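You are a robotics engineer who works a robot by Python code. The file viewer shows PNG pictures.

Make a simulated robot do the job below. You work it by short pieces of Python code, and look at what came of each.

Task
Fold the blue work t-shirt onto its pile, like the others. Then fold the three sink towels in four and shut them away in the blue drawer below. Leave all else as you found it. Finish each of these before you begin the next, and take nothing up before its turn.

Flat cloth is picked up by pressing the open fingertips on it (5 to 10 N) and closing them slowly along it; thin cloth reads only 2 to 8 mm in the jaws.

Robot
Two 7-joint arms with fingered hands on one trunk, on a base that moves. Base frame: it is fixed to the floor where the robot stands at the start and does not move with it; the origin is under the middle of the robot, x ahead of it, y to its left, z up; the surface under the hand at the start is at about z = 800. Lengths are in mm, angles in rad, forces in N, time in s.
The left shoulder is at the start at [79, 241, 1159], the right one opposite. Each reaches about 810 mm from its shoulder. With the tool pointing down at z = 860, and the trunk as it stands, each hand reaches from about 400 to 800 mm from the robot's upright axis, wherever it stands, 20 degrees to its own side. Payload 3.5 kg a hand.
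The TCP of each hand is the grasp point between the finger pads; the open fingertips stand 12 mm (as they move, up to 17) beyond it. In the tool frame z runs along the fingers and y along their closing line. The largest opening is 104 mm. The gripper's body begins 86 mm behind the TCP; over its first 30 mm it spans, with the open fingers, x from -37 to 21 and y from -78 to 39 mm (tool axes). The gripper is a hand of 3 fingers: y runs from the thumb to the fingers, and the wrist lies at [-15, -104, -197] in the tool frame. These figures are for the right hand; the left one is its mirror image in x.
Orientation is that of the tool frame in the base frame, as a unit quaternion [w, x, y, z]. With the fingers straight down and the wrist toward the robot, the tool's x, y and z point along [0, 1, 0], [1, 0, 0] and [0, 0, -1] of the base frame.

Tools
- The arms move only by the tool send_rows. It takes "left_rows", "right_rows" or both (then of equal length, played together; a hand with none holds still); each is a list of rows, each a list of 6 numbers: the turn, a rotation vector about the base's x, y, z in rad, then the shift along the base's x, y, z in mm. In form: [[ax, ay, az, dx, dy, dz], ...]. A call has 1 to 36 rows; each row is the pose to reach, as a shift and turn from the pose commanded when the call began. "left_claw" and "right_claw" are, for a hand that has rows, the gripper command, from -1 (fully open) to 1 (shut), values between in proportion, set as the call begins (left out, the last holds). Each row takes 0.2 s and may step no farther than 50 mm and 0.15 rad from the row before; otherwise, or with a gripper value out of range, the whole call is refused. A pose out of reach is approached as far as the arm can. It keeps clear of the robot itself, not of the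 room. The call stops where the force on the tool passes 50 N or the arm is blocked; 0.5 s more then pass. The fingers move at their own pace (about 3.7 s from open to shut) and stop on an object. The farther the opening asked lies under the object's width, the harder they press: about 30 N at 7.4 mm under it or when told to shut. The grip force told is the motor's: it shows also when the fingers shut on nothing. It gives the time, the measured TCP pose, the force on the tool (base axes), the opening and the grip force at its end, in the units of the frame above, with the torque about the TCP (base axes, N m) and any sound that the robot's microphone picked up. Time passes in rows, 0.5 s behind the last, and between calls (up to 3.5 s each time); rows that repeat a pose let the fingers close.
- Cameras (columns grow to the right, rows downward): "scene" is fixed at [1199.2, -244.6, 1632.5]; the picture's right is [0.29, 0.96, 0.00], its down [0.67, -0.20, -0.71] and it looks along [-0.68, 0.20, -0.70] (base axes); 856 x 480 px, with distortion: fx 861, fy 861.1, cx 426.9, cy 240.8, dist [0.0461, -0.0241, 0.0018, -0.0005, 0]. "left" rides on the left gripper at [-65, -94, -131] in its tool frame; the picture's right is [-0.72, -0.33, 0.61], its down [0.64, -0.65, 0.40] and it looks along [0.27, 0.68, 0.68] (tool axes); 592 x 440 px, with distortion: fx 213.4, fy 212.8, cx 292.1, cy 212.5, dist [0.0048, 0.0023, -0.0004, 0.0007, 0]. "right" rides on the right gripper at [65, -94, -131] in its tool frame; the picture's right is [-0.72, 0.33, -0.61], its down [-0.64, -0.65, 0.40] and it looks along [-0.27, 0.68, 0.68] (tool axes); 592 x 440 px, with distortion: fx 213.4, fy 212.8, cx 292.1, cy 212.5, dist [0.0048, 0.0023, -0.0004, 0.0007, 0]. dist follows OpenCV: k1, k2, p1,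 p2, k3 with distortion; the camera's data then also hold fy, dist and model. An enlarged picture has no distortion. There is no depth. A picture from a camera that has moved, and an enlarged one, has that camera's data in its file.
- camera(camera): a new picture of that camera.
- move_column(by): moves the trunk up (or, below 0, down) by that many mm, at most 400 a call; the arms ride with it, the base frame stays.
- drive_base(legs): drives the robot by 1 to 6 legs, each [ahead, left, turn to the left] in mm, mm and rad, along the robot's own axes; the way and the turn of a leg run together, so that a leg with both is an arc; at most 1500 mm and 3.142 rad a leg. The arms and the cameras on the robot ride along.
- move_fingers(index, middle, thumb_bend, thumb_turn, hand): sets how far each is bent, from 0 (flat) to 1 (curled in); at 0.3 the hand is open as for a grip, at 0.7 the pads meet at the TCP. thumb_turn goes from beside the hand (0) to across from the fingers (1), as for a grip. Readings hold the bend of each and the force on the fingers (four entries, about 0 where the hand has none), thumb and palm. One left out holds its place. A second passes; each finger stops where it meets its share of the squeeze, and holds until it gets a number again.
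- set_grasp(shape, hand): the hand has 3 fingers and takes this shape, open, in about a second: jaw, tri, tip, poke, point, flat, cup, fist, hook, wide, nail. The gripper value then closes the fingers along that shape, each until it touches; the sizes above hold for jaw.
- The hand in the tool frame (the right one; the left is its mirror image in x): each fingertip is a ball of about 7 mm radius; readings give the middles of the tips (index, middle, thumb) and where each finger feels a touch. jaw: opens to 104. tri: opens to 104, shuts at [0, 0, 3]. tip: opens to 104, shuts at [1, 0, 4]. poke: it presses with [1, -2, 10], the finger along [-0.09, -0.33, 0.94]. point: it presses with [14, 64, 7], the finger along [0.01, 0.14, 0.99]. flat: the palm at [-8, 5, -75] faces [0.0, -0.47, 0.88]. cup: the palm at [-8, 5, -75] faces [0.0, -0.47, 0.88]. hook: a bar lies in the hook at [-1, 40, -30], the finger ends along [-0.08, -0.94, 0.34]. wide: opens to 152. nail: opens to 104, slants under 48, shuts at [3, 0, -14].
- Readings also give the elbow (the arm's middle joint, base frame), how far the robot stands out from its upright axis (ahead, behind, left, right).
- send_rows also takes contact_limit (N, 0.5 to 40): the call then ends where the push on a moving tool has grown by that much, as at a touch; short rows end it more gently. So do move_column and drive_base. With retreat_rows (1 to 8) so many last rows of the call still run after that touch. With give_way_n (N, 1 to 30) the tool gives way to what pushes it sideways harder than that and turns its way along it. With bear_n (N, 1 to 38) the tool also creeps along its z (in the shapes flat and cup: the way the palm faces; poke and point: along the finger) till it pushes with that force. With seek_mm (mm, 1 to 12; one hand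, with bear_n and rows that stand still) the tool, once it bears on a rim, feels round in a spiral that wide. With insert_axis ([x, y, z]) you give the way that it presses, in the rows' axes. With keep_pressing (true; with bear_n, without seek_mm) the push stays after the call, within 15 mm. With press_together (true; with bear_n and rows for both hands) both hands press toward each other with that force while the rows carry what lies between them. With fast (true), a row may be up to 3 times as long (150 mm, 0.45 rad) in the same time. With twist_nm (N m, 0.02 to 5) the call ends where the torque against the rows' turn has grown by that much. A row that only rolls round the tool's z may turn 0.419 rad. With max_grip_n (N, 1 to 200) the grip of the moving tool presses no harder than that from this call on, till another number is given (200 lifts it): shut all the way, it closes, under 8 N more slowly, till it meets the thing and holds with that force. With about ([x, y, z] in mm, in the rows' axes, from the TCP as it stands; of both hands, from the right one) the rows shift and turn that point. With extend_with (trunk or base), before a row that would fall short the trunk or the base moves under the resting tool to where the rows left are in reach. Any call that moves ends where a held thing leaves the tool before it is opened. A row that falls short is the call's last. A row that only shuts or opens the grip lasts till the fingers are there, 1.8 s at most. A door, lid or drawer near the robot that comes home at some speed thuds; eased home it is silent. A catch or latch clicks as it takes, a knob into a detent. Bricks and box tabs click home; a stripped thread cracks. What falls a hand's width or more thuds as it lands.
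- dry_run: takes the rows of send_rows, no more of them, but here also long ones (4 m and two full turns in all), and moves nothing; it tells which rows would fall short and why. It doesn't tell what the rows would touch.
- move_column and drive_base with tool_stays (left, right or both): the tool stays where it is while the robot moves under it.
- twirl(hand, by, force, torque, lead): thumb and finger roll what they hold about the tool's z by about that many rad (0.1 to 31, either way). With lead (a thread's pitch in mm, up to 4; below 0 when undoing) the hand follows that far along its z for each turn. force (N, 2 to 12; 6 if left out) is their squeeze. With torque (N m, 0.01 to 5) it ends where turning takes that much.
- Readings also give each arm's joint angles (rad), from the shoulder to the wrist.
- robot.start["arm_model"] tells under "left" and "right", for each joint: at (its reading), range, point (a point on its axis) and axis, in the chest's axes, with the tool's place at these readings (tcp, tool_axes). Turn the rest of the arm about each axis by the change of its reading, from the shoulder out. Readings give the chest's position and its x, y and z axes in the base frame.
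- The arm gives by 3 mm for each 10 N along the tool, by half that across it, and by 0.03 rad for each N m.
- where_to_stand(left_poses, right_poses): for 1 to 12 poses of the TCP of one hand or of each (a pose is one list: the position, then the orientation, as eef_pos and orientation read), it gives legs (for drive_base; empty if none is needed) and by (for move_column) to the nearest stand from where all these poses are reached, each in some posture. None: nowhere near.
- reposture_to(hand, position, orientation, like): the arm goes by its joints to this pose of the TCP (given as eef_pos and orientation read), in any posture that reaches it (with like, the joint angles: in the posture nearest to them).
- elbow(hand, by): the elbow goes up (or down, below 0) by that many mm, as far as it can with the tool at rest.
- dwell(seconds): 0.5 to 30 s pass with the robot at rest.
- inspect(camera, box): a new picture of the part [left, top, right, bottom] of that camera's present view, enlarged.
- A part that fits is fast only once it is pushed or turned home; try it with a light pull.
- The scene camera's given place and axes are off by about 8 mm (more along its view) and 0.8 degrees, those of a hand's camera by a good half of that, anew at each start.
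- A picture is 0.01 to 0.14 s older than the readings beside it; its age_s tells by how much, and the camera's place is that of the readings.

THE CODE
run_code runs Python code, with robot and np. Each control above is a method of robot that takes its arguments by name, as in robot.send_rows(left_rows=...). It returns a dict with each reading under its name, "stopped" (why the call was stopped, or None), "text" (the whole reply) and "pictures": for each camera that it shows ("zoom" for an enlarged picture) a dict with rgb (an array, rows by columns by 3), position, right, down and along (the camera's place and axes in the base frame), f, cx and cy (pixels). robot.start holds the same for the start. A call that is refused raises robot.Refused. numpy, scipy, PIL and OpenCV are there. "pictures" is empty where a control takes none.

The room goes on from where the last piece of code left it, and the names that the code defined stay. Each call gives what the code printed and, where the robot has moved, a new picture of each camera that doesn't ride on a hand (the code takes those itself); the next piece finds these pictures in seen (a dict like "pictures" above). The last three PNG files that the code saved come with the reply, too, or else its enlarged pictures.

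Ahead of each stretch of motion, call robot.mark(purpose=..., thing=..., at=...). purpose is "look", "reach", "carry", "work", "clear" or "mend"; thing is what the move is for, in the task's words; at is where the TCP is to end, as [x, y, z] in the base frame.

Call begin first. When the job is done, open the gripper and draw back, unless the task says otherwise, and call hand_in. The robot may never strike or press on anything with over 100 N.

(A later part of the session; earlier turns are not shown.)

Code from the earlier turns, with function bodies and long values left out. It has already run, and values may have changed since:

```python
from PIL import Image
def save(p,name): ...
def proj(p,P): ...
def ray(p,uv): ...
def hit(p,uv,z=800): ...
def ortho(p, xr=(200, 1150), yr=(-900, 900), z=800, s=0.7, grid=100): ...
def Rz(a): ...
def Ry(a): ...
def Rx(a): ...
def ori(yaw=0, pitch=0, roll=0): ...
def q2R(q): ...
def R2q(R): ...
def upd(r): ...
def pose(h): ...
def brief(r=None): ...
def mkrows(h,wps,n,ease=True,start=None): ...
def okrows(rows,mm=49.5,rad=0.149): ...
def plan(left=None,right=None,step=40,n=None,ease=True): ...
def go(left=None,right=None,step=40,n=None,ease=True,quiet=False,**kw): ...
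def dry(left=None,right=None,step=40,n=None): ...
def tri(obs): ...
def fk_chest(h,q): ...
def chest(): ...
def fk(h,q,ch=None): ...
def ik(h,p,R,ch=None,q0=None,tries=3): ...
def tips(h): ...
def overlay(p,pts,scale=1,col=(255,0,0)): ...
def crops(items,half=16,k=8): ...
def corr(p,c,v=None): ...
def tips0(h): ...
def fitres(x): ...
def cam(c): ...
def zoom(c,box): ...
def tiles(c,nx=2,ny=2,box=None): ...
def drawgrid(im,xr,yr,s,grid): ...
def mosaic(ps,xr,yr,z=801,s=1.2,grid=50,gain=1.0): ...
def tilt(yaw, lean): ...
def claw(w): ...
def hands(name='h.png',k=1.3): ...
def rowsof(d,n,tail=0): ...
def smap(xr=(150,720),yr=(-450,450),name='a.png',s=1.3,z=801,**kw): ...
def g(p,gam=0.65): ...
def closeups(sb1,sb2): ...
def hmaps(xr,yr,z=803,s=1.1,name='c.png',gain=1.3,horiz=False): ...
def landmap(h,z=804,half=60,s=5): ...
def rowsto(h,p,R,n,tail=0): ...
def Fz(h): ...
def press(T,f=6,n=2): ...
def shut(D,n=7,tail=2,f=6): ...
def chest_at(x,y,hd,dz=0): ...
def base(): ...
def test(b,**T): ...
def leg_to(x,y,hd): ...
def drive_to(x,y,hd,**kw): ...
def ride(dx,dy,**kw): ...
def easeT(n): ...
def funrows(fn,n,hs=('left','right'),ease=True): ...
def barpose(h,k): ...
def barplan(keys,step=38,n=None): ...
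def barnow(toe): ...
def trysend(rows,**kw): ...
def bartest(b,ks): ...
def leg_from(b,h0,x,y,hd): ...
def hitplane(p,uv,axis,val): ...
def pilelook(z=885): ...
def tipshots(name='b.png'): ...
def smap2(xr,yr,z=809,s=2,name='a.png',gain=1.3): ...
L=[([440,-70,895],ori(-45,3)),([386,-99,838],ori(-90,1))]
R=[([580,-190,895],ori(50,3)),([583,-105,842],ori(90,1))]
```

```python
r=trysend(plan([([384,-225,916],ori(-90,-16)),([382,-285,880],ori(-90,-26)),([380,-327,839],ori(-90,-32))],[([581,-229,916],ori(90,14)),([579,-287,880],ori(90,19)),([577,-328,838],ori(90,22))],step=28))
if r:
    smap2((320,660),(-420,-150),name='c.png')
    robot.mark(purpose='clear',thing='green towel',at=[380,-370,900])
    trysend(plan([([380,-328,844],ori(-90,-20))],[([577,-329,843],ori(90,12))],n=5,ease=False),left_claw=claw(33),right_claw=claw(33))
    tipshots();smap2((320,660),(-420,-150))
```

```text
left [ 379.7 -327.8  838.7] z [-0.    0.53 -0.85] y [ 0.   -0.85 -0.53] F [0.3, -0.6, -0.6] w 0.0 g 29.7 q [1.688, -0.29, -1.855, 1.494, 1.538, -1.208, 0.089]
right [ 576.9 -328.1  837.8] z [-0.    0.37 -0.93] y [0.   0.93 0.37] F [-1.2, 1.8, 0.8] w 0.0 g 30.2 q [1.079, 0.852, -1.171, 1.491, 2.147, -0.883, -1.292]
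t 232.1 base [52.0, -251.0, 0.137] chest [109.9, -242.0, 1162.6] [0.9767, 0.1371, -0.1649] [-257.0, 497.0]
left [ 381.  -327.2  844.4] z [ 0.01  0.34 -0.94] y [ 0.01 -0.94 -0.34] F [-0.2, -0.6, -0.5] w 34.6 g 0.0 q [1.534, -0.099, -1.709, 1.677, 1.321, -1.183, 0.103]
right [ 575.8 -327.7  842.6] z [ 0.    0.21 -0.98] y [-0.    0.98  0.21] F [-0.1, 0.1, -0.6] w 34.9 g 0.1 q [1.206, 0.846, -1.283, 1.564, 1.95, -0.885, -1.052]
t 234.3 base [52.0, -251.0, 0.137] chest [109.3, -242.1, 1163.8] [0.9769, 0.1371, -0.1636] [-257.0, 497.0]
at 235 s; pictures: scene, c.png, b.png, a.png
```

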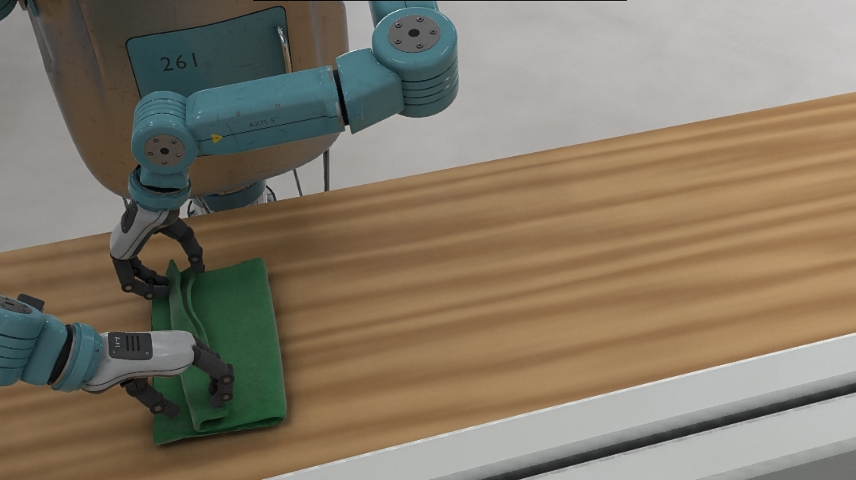

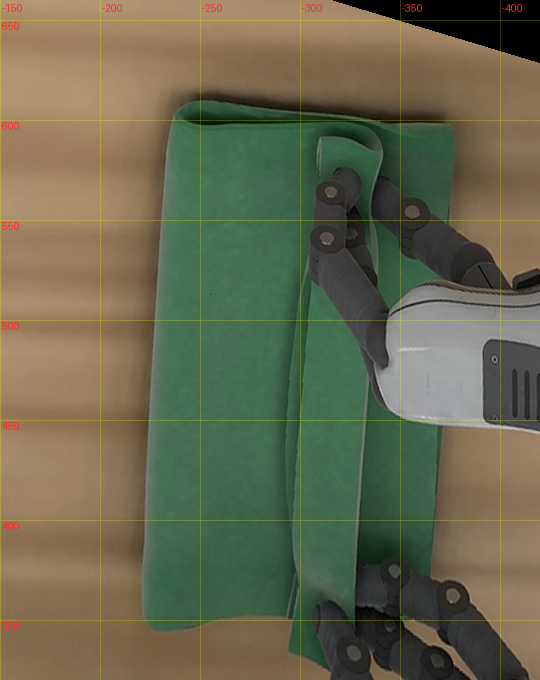

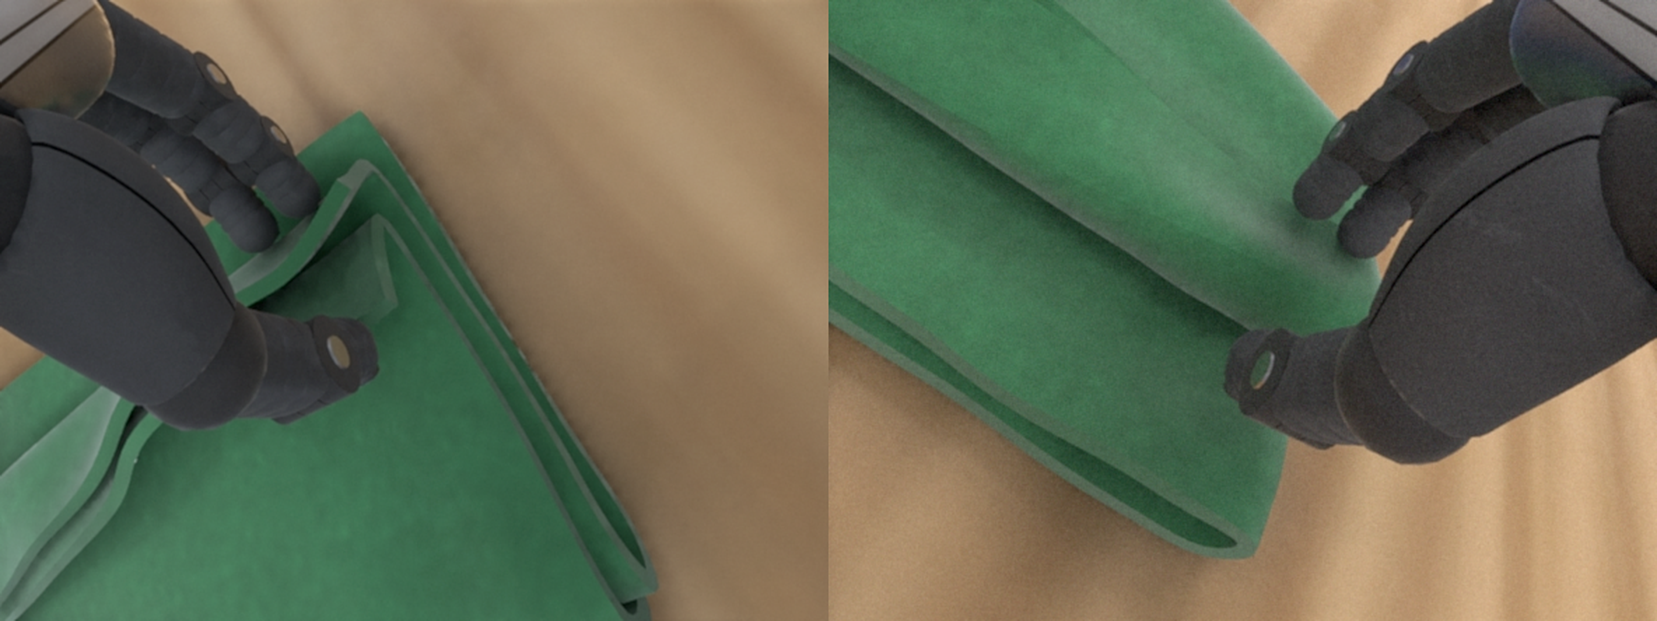

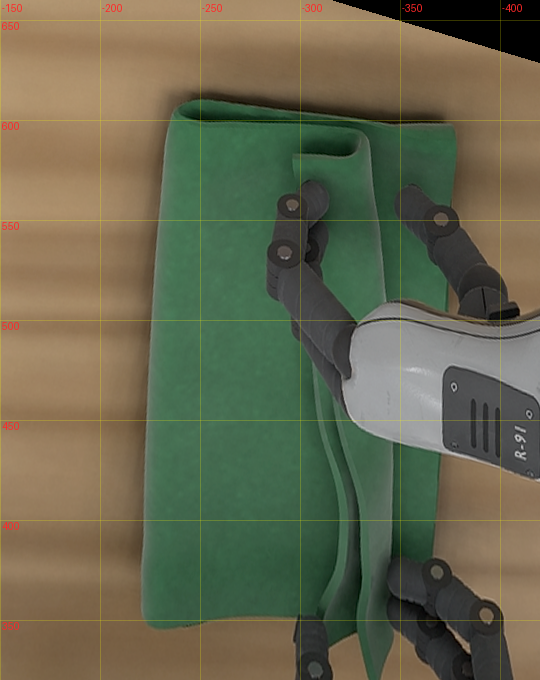

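```python
robot.mark(purpose='work',thing='green towel: brush the edge flat',at=[381,-385,838])
trysend(plan([([381,-326,845],ori(-90,-5)),([381,-325,839],ori(-90,5))],[([576,-318,860],ori(90,-3)),([576,-307,845],ori(90,-18))],n=6))
smap2((320,660),(-420,-150),name='c.png')
trysend(plan([([381,-380,838],ori(-90,5))],[([576,-378,845],ori(90,-18))],n=6))
smap2((320,660),(-420,-150))
```

```text
left [ 380.8 -324.8  839. ] z [-0.   -0.09 -1.  ] y [-0.01 -1.    0.09] F [-0.4, 0.1, 1.0] w 34.6 g 0.0 q [1.304, 0.218, -1.599, 1.89, 1.173, -0.859, -0.056]
right [ 576.5 -307.8  845. ] z [-0.   -0.32 -0.95] y [-0.    0.95 -0.32] F [0.0, 0.4, 0.5] w 34.9 g 0.1 q [1.52, 0.569, -1.564, 1.522, 1.553, -1.169, -0.508]
t 236.3 base [52.0, -251.1, 0.137] chest [109.5, -242.2, 1163.3] [0.9769, 0.1371, -0.1641] [-257.0, 497.0]
left [ 381.4 -380.3  837.6] z [ 0.   -0.08 -1.  ] y [ 0.   -1.    0.08] F [-0.5, 0.6, 0.7] w 34.6 g 0.0 q [1.288, 0.037, -1.597, 1.742, 1.122, -0.874, -0.003]
right [ 575.4 -378.3  844.8] z [ 0.   -0.31 -0.95] y [ 0.    0.95 -0.31] F [0.7, 1.5, -0.2] w 34.9 g 0.0 q [1.491, 0.77, -1.529, 1.616, 1.583, -1.173, -0.628]
t 237.9 base [52.0, -251.0, 0.137] chest [109.5, -242.2, 1163.3] [0.9769, 0.1371, -0.1641] [-257.0, 497.0]
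at 238 s; pictures: scene, c.png, a.png
```

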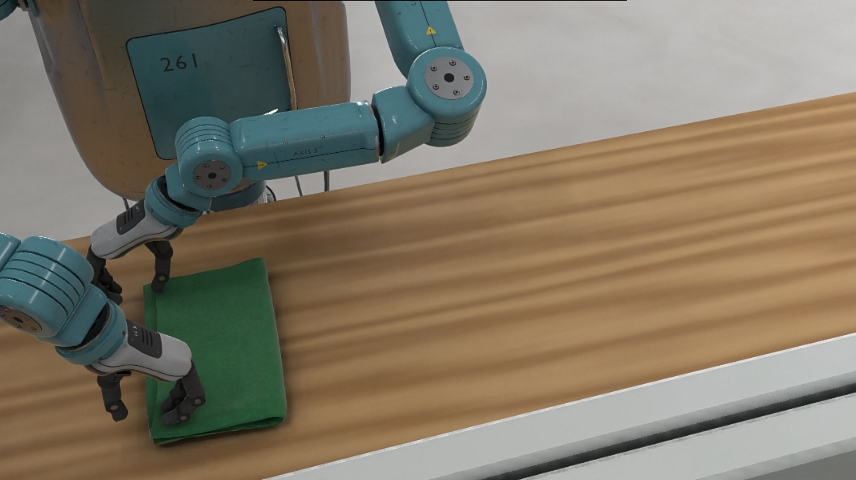

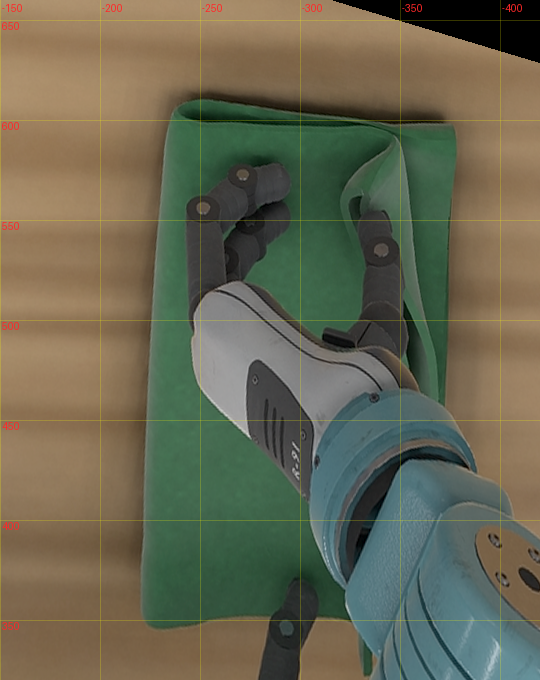

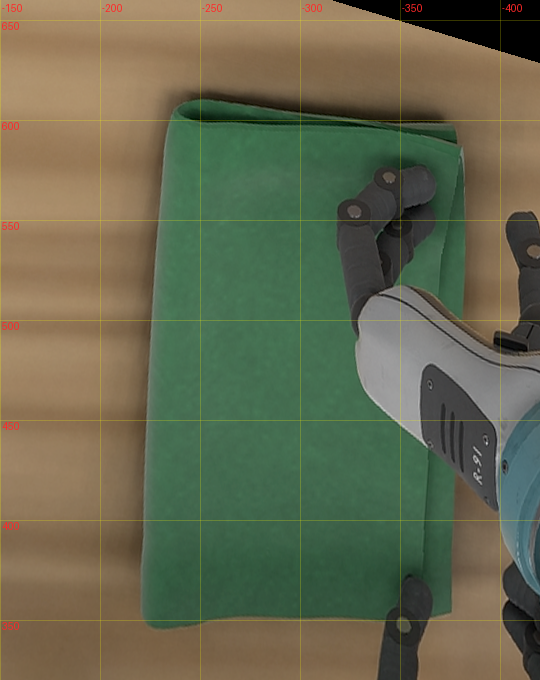

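```python
robot.mark(purpose='clear',thing='green towel',at=[480,-70,990])
b,h=base()
def rel(x,y,z): 
    b,h=base();return np.r_[b,0]+Rz(h)@np.array([x,y,z],float)
r=trysend(plan([([385,-375,880],ori(-85,3)),([420,-230,960],ori(-40,-5)),(rel(460,125,1000),ori(h-4,-10))],[([572,-380,885],ori(85,-15)),([555,-350,960],ori(45,-12)),(rel(460,-125,1000),ori(h+4,-10))],step=44))
if r:
    smap2((320,660),(-420,-150))
    robot.mark(purpose='reach',thing='orange towel',at=[520,900,1000])
    drive_to(60,790,0)
    LP,RP=hands()
```

```text
left [ 490.1  -63.3 1000.4] z [-0.17 -0.02 -0.99] y [ 0.98  0.07 -0.17] F [-0.1, 0.0, 1.0] w 34.6 g 0.2 q [1.576, 0.665, -1.196, 2.129, 1.138, -1.745, 1.265]
right [ 525.2 -310.2 1000.7] z [-0.16 -0.04 -0.99] y [ 0.96  0.21 -0.17] F [-0.6, 0.5, 0.2] w 34.9 g 0.1 q [1.82, 0.71, -1.475, 2.129, 1.237, -1.557, 1.335]
t 241.2 base [52.0, -251.0, 0.137] chest [109.7, -242.1, 1162.5] [0.9768, 0.1371, -0.1648] [-257.0, 497.0]
leg [  80.571 1038.755   -0.139]
left [528.  883.1 999.8] z [-0.17  0.01 -0.99] y [ 0.98 -0.08 -0.17] F [0.4, 1.0, 0.2] w 34.6 g 0.2 q [1.576, 0.665, -1.197, 2.131, 1.136, -1.747, 1.267]
right [ 527.6  633.5 1000.4] z [-0.17 -0.01 -0.99] y [ 0.98  0.07 -0.17] F [-0.1, 0.9, 0.2] w 34.9 g 0.1 q [1.82, 0.71, -1.475, 2.129, 1.239, -1.557, 1.333]
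t 246.7 base [65.5, 757.8, -0.006] chest [126.3, 761.2, 1162.5] [0.9863, -0.0058, -0.165] [-256.0, 498.0]
(array([ 65.5, 757.8]), np.float64(-0.3323117948863778))
at 247 s; pictures: scene, a.png, h.png
```

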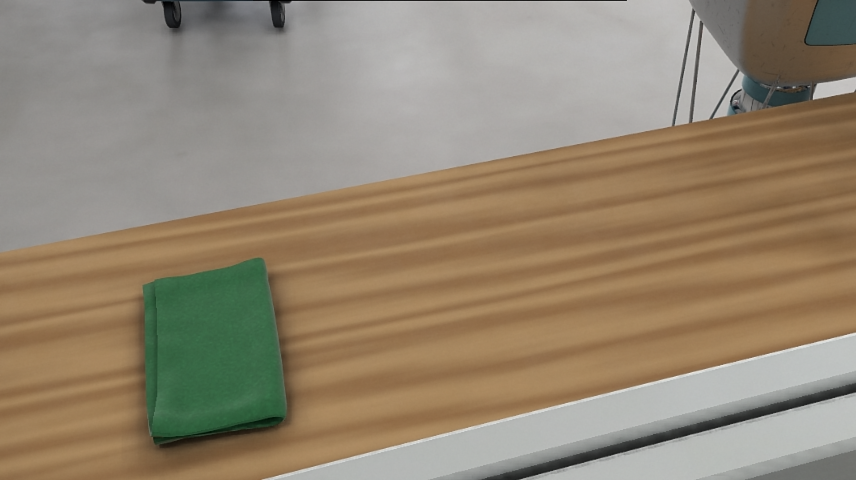

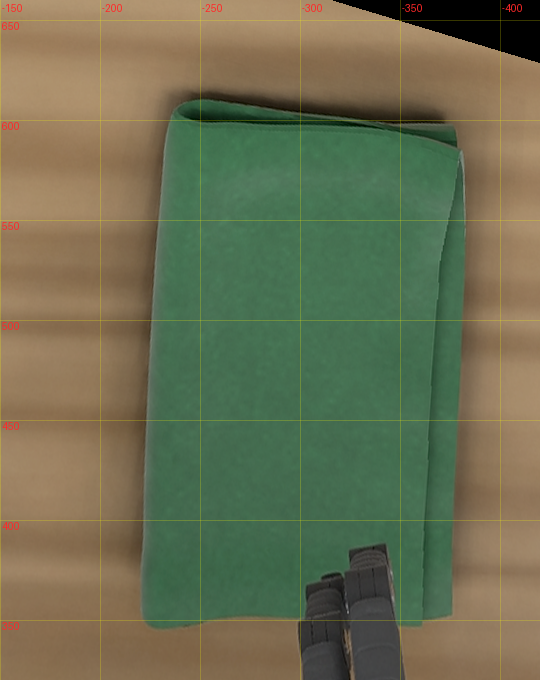

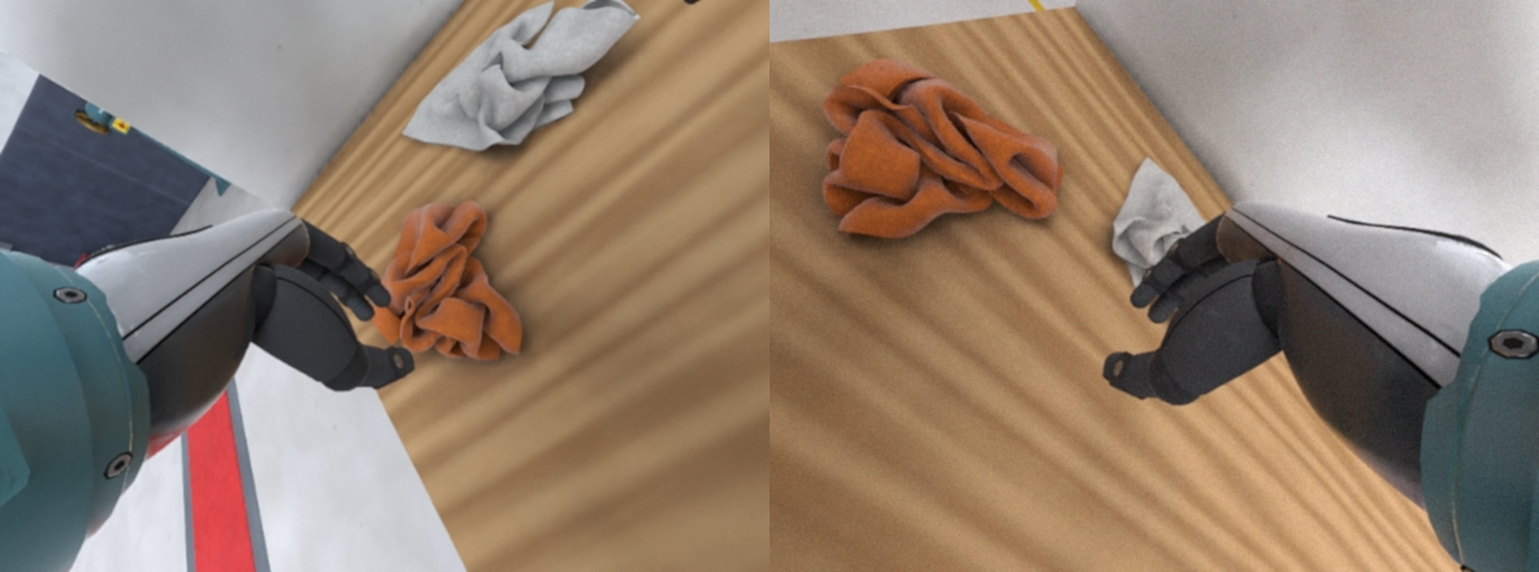

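```python
OLz,ORz=zoom('left',[275,145,415,290]),zoom('right',[30,35,235,195])
Image.fromarray(np.hstack([g(OLz,.8),g(ORz,.8)])).resize((1776,666),Image.LANCZOS).save('b.png')
ims=[mosaic([T],(470,790),(690,990),z=820,s=2.8,gain=1.3) for T in (OLz,ORz)]
Image.fromarray(np.hstack([np.array(i) for i in ims])).save('a.png')
WL,WR=zoom('left',[300,0,500,130]),zoom('right',[245,110,345,230])
Image.fromarray(np.hstack([g(WL,1.2),g(WR,1.2)])).resize((1776,666),Image.LANCZOS).save('c.png')
```

```text
at 247 s; pictures: b.png, a.png, c.png
```

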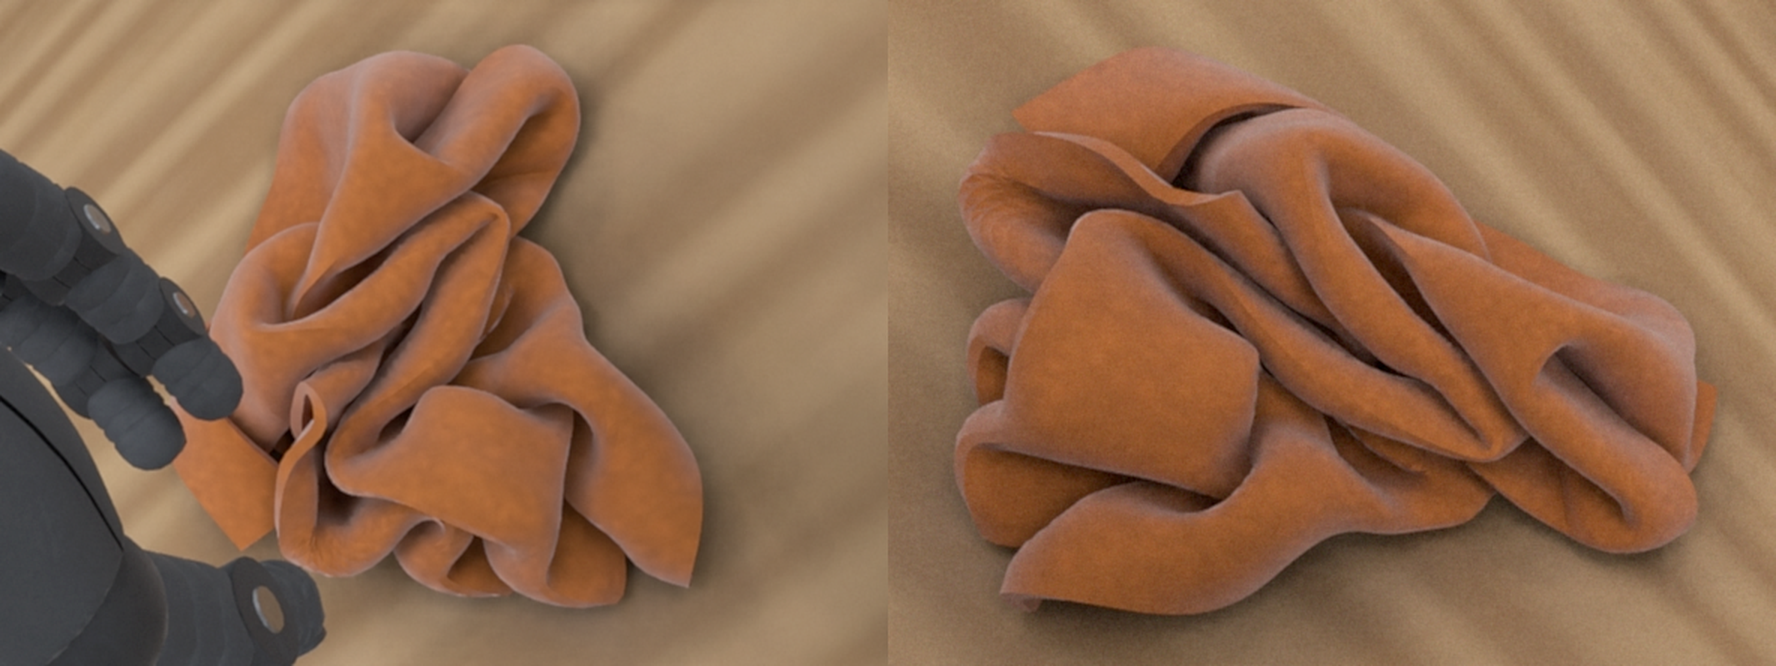

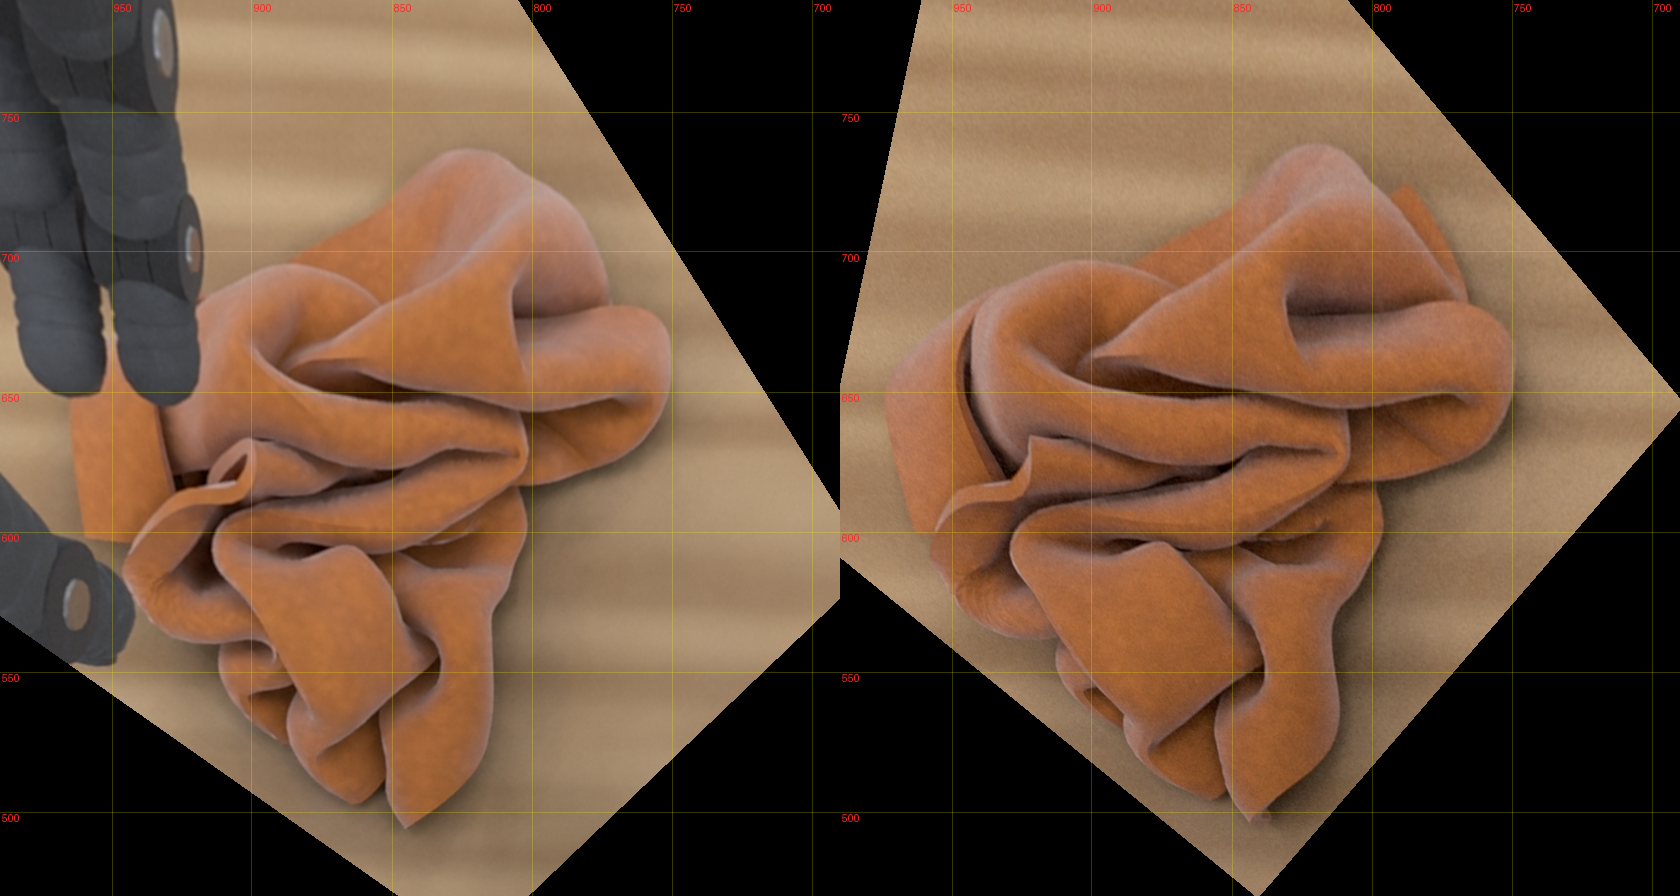

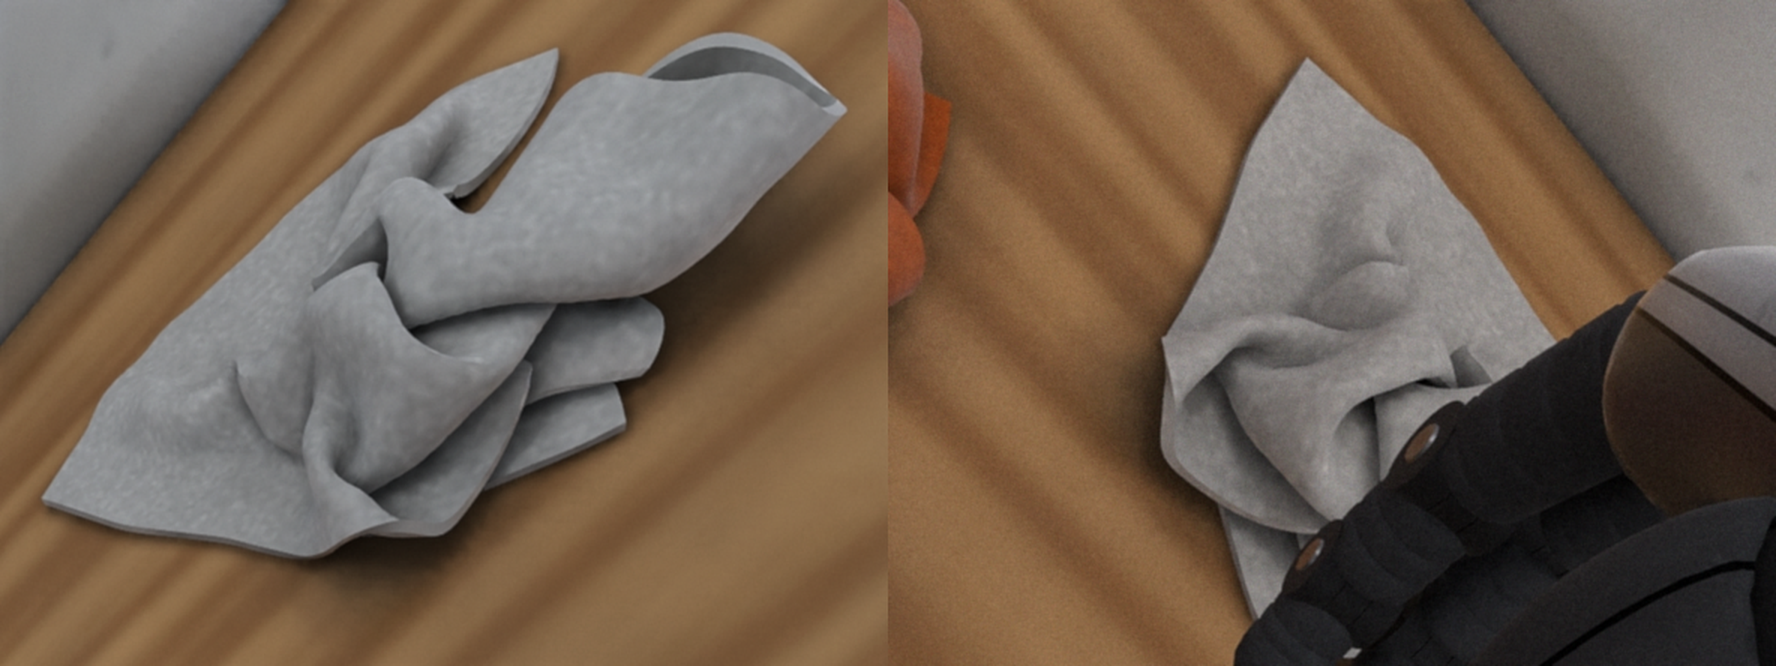

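```python
ims=[mosaic([T],(680,1000),(420,800),z=808,s=2.2,gain=1.0) for T in (WL,WR)]
Image.fromarray(np.hstack([np.array(i) for i in ims])).save('a.png')
z1,z2,z3=zoom('right',[35,35,135,110]),zoom('right',[140,80,240,155]),zoom('right',[30,125,130,200])
z4=zoom('left',[270,205,370,280])
Image.fromarray(np.vstack([np.hstack([g(z1,.8),g(z2,.8)]),np.hstack([g(z3,.8),g(z4,.8)])])).resize((1540,1154),Image.LANCZOS).save('b.png')
```

```text
at 247 s; pictures: a.png, b.png
```

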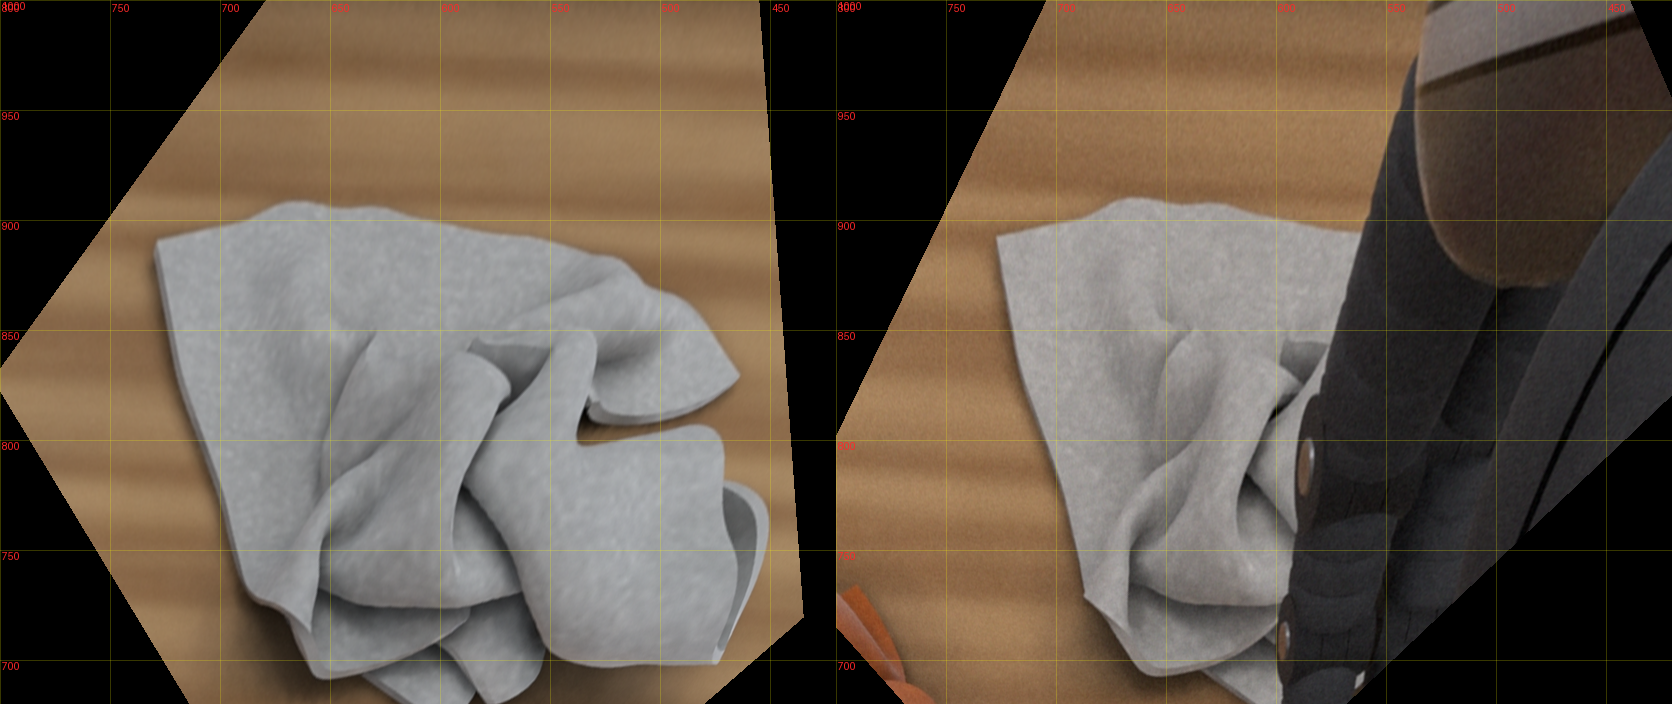

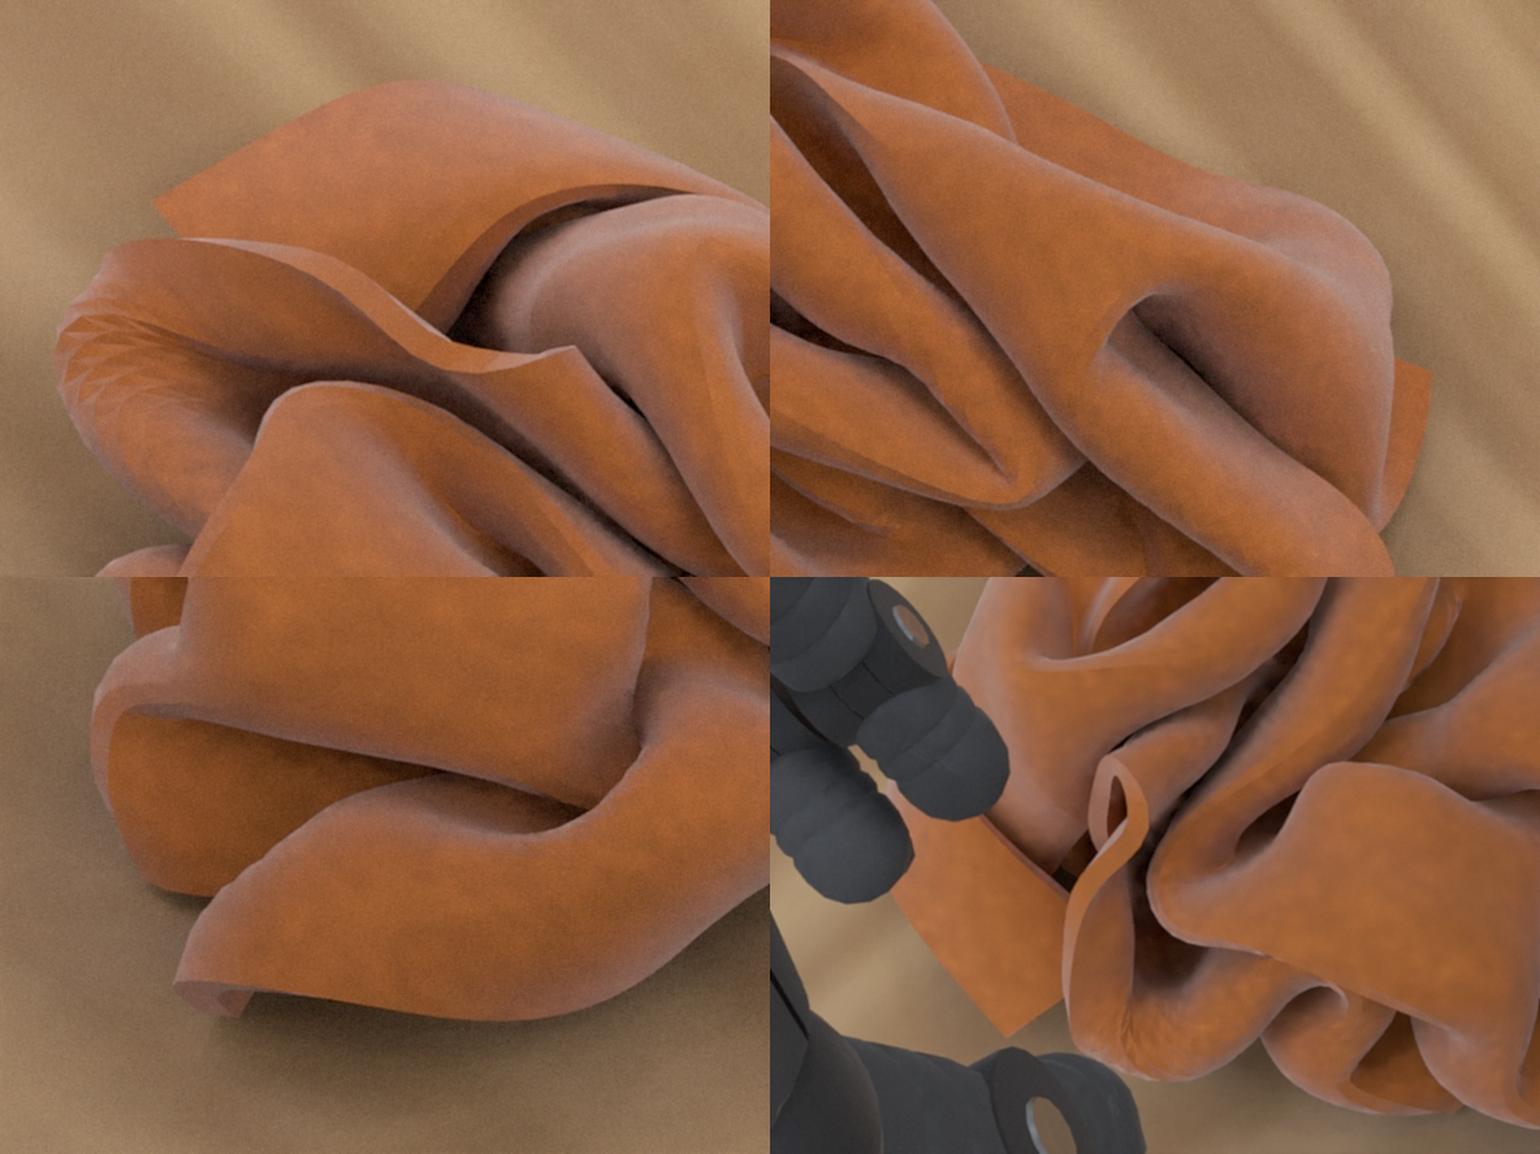

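```python
print(tri([(WL,(43/1.5,497/1.5)),(WR,((1308-888)/1.5,58/1.5))]))
WLp=([868,705,815],ori(14,1));WRp=([832,501,815],ori(-40,1))
print(robot.where_to_stand(left_poses=[WLp[0]+R2q(WLp[1])],right_poses=[WRp[0]+R2q(WRp[1])])['text'])
print(robot.where_to_stand(left_poses=[WLp[0]+R2q(WLp[1])])['text'])
for b in((125,620,0),(130,680,0),(130,650,-5)): test(b,left=[WLp,(WLp[0],ori(10,8))],right=[WRp,(WRp[0],ori(-25,5))])
```

```text
(array([895.62  , 726.5292, 804.3759]), [array([-0.9, -1. ]), array([-1.1,  1.1])])
legs: None
by: None
legs: [[0.0, -75.0, 0.0], [0.0, 0.0, -1.047]]
by: 0.0
(125, 620, 0)
   l 15 [ 1.48 -0.19 -1.71  0.2   1.07 -0.8   0.92]
   l 0 [ 1.45 -0.11 -1.65  0.36  0.82 -0.75  1.05]
   r 1 [ 1.48 -0.22 -1.73  0.2   0.94 -1.09  1.38]
   r 0 [ 1.44  0.08 -1.58  0.78  0.64 -1.12  1.41]
(130, 680, 0)
   l 27 [ 1.47 -0.28 -1.69  0.2   0.98 -0.83  1.03]
   l 12 [ 1.47 -0.29 -1.98  0.2   1.12 -0.72  1.1 ]
   r 0 [ 1.44  0.12 -1.52  0.71  0.69 -1.23  1.48]
   r 0 [ 1.41  0.28 -1.52  0.97  0.6  -1.13  1.39]
(130, 650, -5)
   l 0 [ 1.45 -0.12 -1.46  0.26  0.81 -0.89  0.98]
   l 0 [ 1.41  0.08 -1.52  0.7   0.59 -0.94  1.23]
   r 8 [ 1.48 -0.25 -1.77  0.2   0.98 -1.05  1.35]
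   r 0 [ 1.43 -0.01 -1.55  0.66  0.64 -1.05  1.32]
at 247 s; pictures: scene
```

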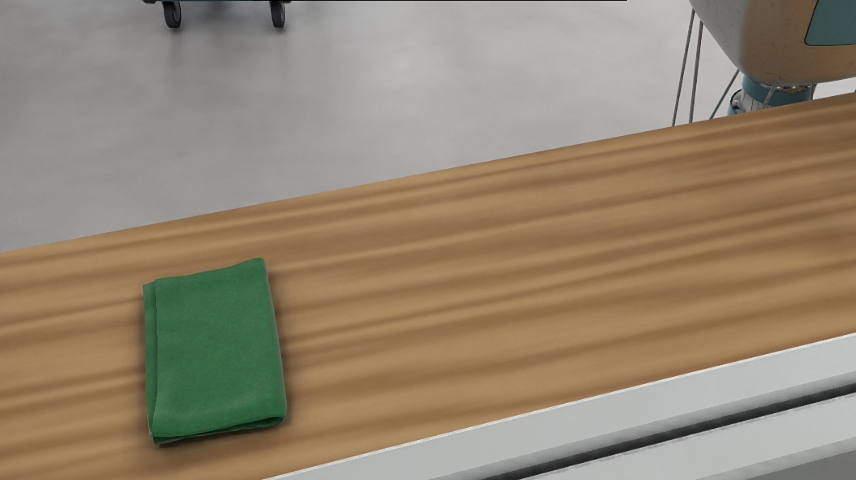

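```python
robot.mark(purpose='reach',thing='white towel: slide it nearer',at=[815,680,822])
drive_to(100,590,0)
L=[([740,690,930],ori(0,10)),([812,682,850],ori(0,16))]
r=trysend(plan(L,None,step=40),left_claw=claw(34))
if r:
    Image.fromarray(landmap('left',808,half=90,s=4)).save('a.png');LP,RP=hands()
```

```text
leg [  34.987 -167.699    0.006]
left [ 561.9  714.7 1000. ] z [-0.17  0.01 -0.99] y [ 0.98 -0.07 -0.17] F [-0.1, 0.7, 0.8] w 34.6 g 0.2 q [1.576, 0.665, -1.197, 2.131, 1.136, -1.745, 1.267]
right [ 562.7  465.1 1000.3] z [-0.17 -0.01 -0.99] y [ 0.98  0.07 -0.17] F [0.3, 0.9, 0.8] w 34.9 g 0.0 q [1.819, 0.71, -1.475, 2.129, 1.239, -1.557, 1.333]
t 248.5 base [100.7, 591.1, -0.0] chest [160.8, 591.1, 1162.5] [0.9863, -0.0012, -0.1649] [-256.0, 498.0]
(array([100.7, 591.1]), np.float64(-0.07448447140744036))
left [812.2 681.8 849.8] z [ 0.27  0.   -0.96] y [0.96 0.   0.27] F [-0.2, 0.7, 0.7] w 34.6 g 0.0 q [1.354, 0.283, -1.422, 1.154, 0.377, -0.955, 1.196]
right [ 562.9  465.  1000.4] z [-0.17 -0.01 -0.99] y [ 0.98  0.07 -0.17] F [0.5, 1.1, 0.1] w 34.9 g 0.0 q [1.819, 0.71, -1.475, 2.129, 1.237, -1.555, 1.333]
t 250.6 base [100.8, 590.6, -0.0] chest [160.9, 590.9, 1162.7] [0.9863, -0.0012, -0.1647] [-256.0, 498.0]
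at 251 s; pictures: scene, a.png, h.png
```

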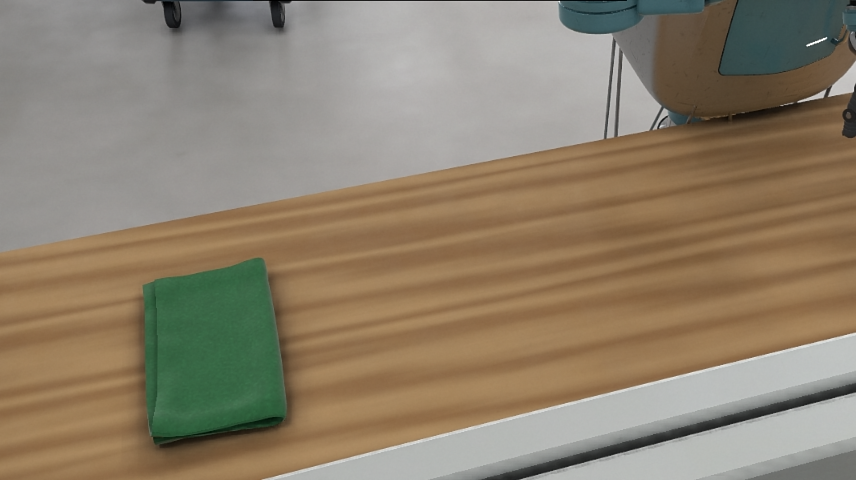

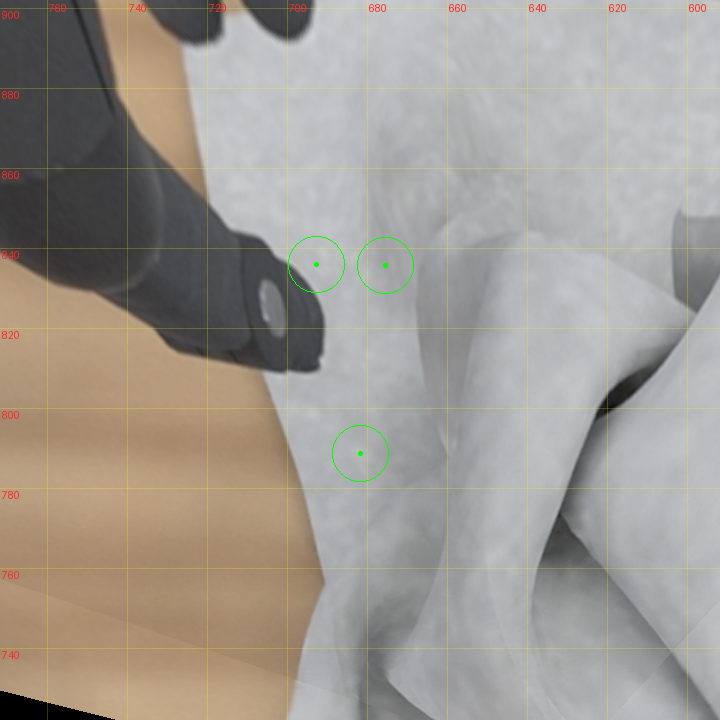

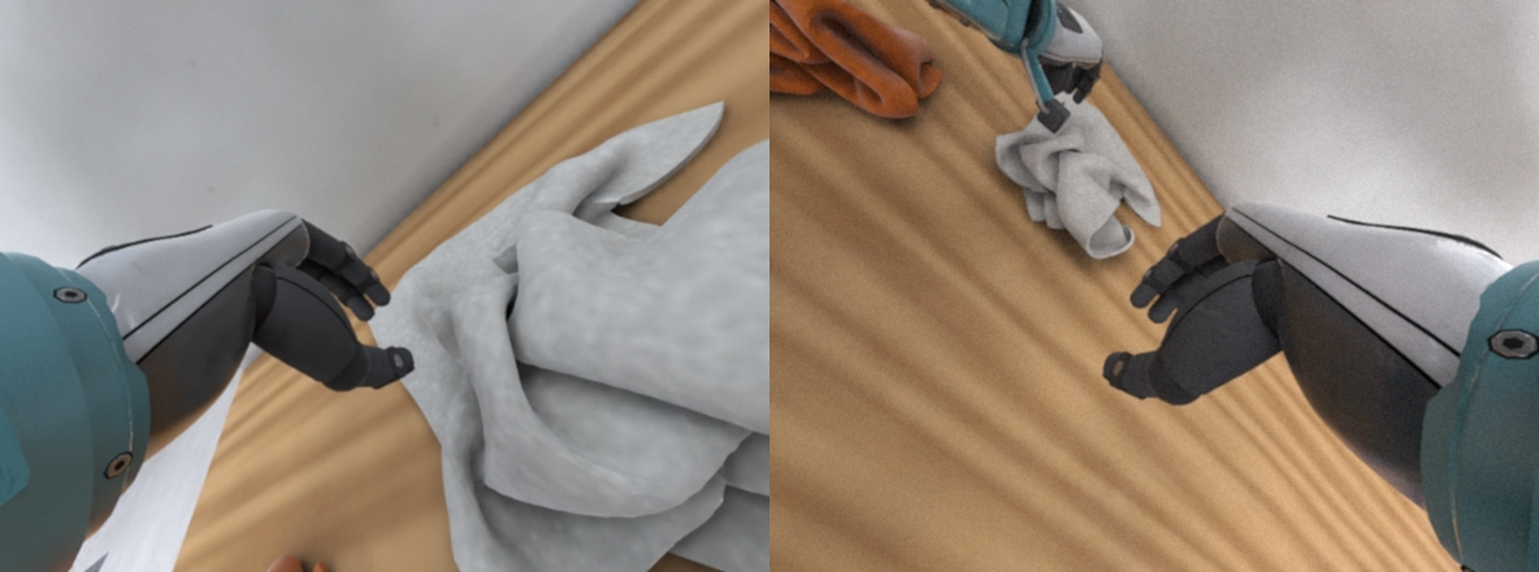

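```python
go([([820,640,862],ori(0,14)),([826,612,838],ori(0,12))],None,n=5,quiet=True)
r=upd(robot.send_rows(left_rows=rowsof([0,0,-10],2,3),bear_n=4));brief(r)
robot.mark(purpose='work',thing='white towel: slide it nearer',at=[716,590,824])
r=upd(robot.send_rows(left_rows=plan([(pose('left')[0]+[-110,-20,0],None)],None,step=20)['left_rows'],bear_n=4));brief(r)
robot.mark(purpose='reach',thing='white towel: two corners of one edge',at=[760,690,816])
go([(pose('left')[0]+[0,0,45],None),([700,700,930],ori(0,0))],[([620,430,950],ori(0,-3))],step=35)
LP,RP=hands()
hmaps((560,900),(380,780),z=808,s=2.1,horiz=True,gain=1)
```

```text
left [825.9 611.9 827.6] z [ 0.21 -0.01 -0.98] y [ 0.98 -0.    0.21] F [-0.5, 0.8, 2.3] w 32.0 g 0.1 q [1.361, -0.033, -1.391, 0.705, 0.443, -0.843, 1.08]
right [ 562.7  464.9 1000.5] z [-0.17 -0.01 -0.99] y [ 0.98  0.07 -0.17] F [0.4, 0.7, 0.2] w 34.9 g 0.1 q [1.819, 0.71, -1.475, 2.129, 1.237, -1.555, 1.333]
t 253.3 base [100.8, 590.6, -0.0] chest [160.7, 590.9, 1162.8] [0.9864, -0.0012, -0.1645] [-256.0, 498.0]
left [719.5 591.4 822.6] z [ 0.22 -0.01 -0.98] y [ 0.98 -0.    0.22] F [4.3, 1.7, 11.0] w 33.6 g 0.1 q [1.225, 0.176, -1.412, 1.388, 0.237, -1.244, 1.34]
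right [ 562.4  464.9 1000.5] z [-0.17 -0.01 -0.99] y [ 0.98  0.07 -0.17] F [0.4, 1.0, 0.5] w 34.9 g 0.0 q [1.819, 0.71, -1.475, 2.129, 1.237, -1.555, 1.333]
t 255.3 base [100.8, 590.6, -0.0] chest [160.3, 590.9, 1162.8] [0.9864, -0.0012, -0.1641] [-256.0, 498.0]
left [698.6 700.3 923.4] z [-0.    0.01 -1.  ] y [ 1.  0. -0.] F [-0.5, 0.1, 0.4] w 35.5 g 0.1 q [1.372, 0.476, -1.197, 1.672, 0.693, -1.485, 1.059]
right [620.3 430.2 949.5] z [-0.06  0.   -1.  ] y [ 1.    0.   -0.06] F [0.0, 0.5, -0.2] w 34.9 g 0.1 q [1.698, 0.78, -1.55, 2.042, 0.979, -1.403, 1.307]
t 257.1 base [100.8, 590.6, -0.0] chest [160.9, 590.8, 1162.4] [0.9863, -0.0012, -0.165] [-256.0, 498.0]
at 257 s; pictures: scene, h.png, c.png
```

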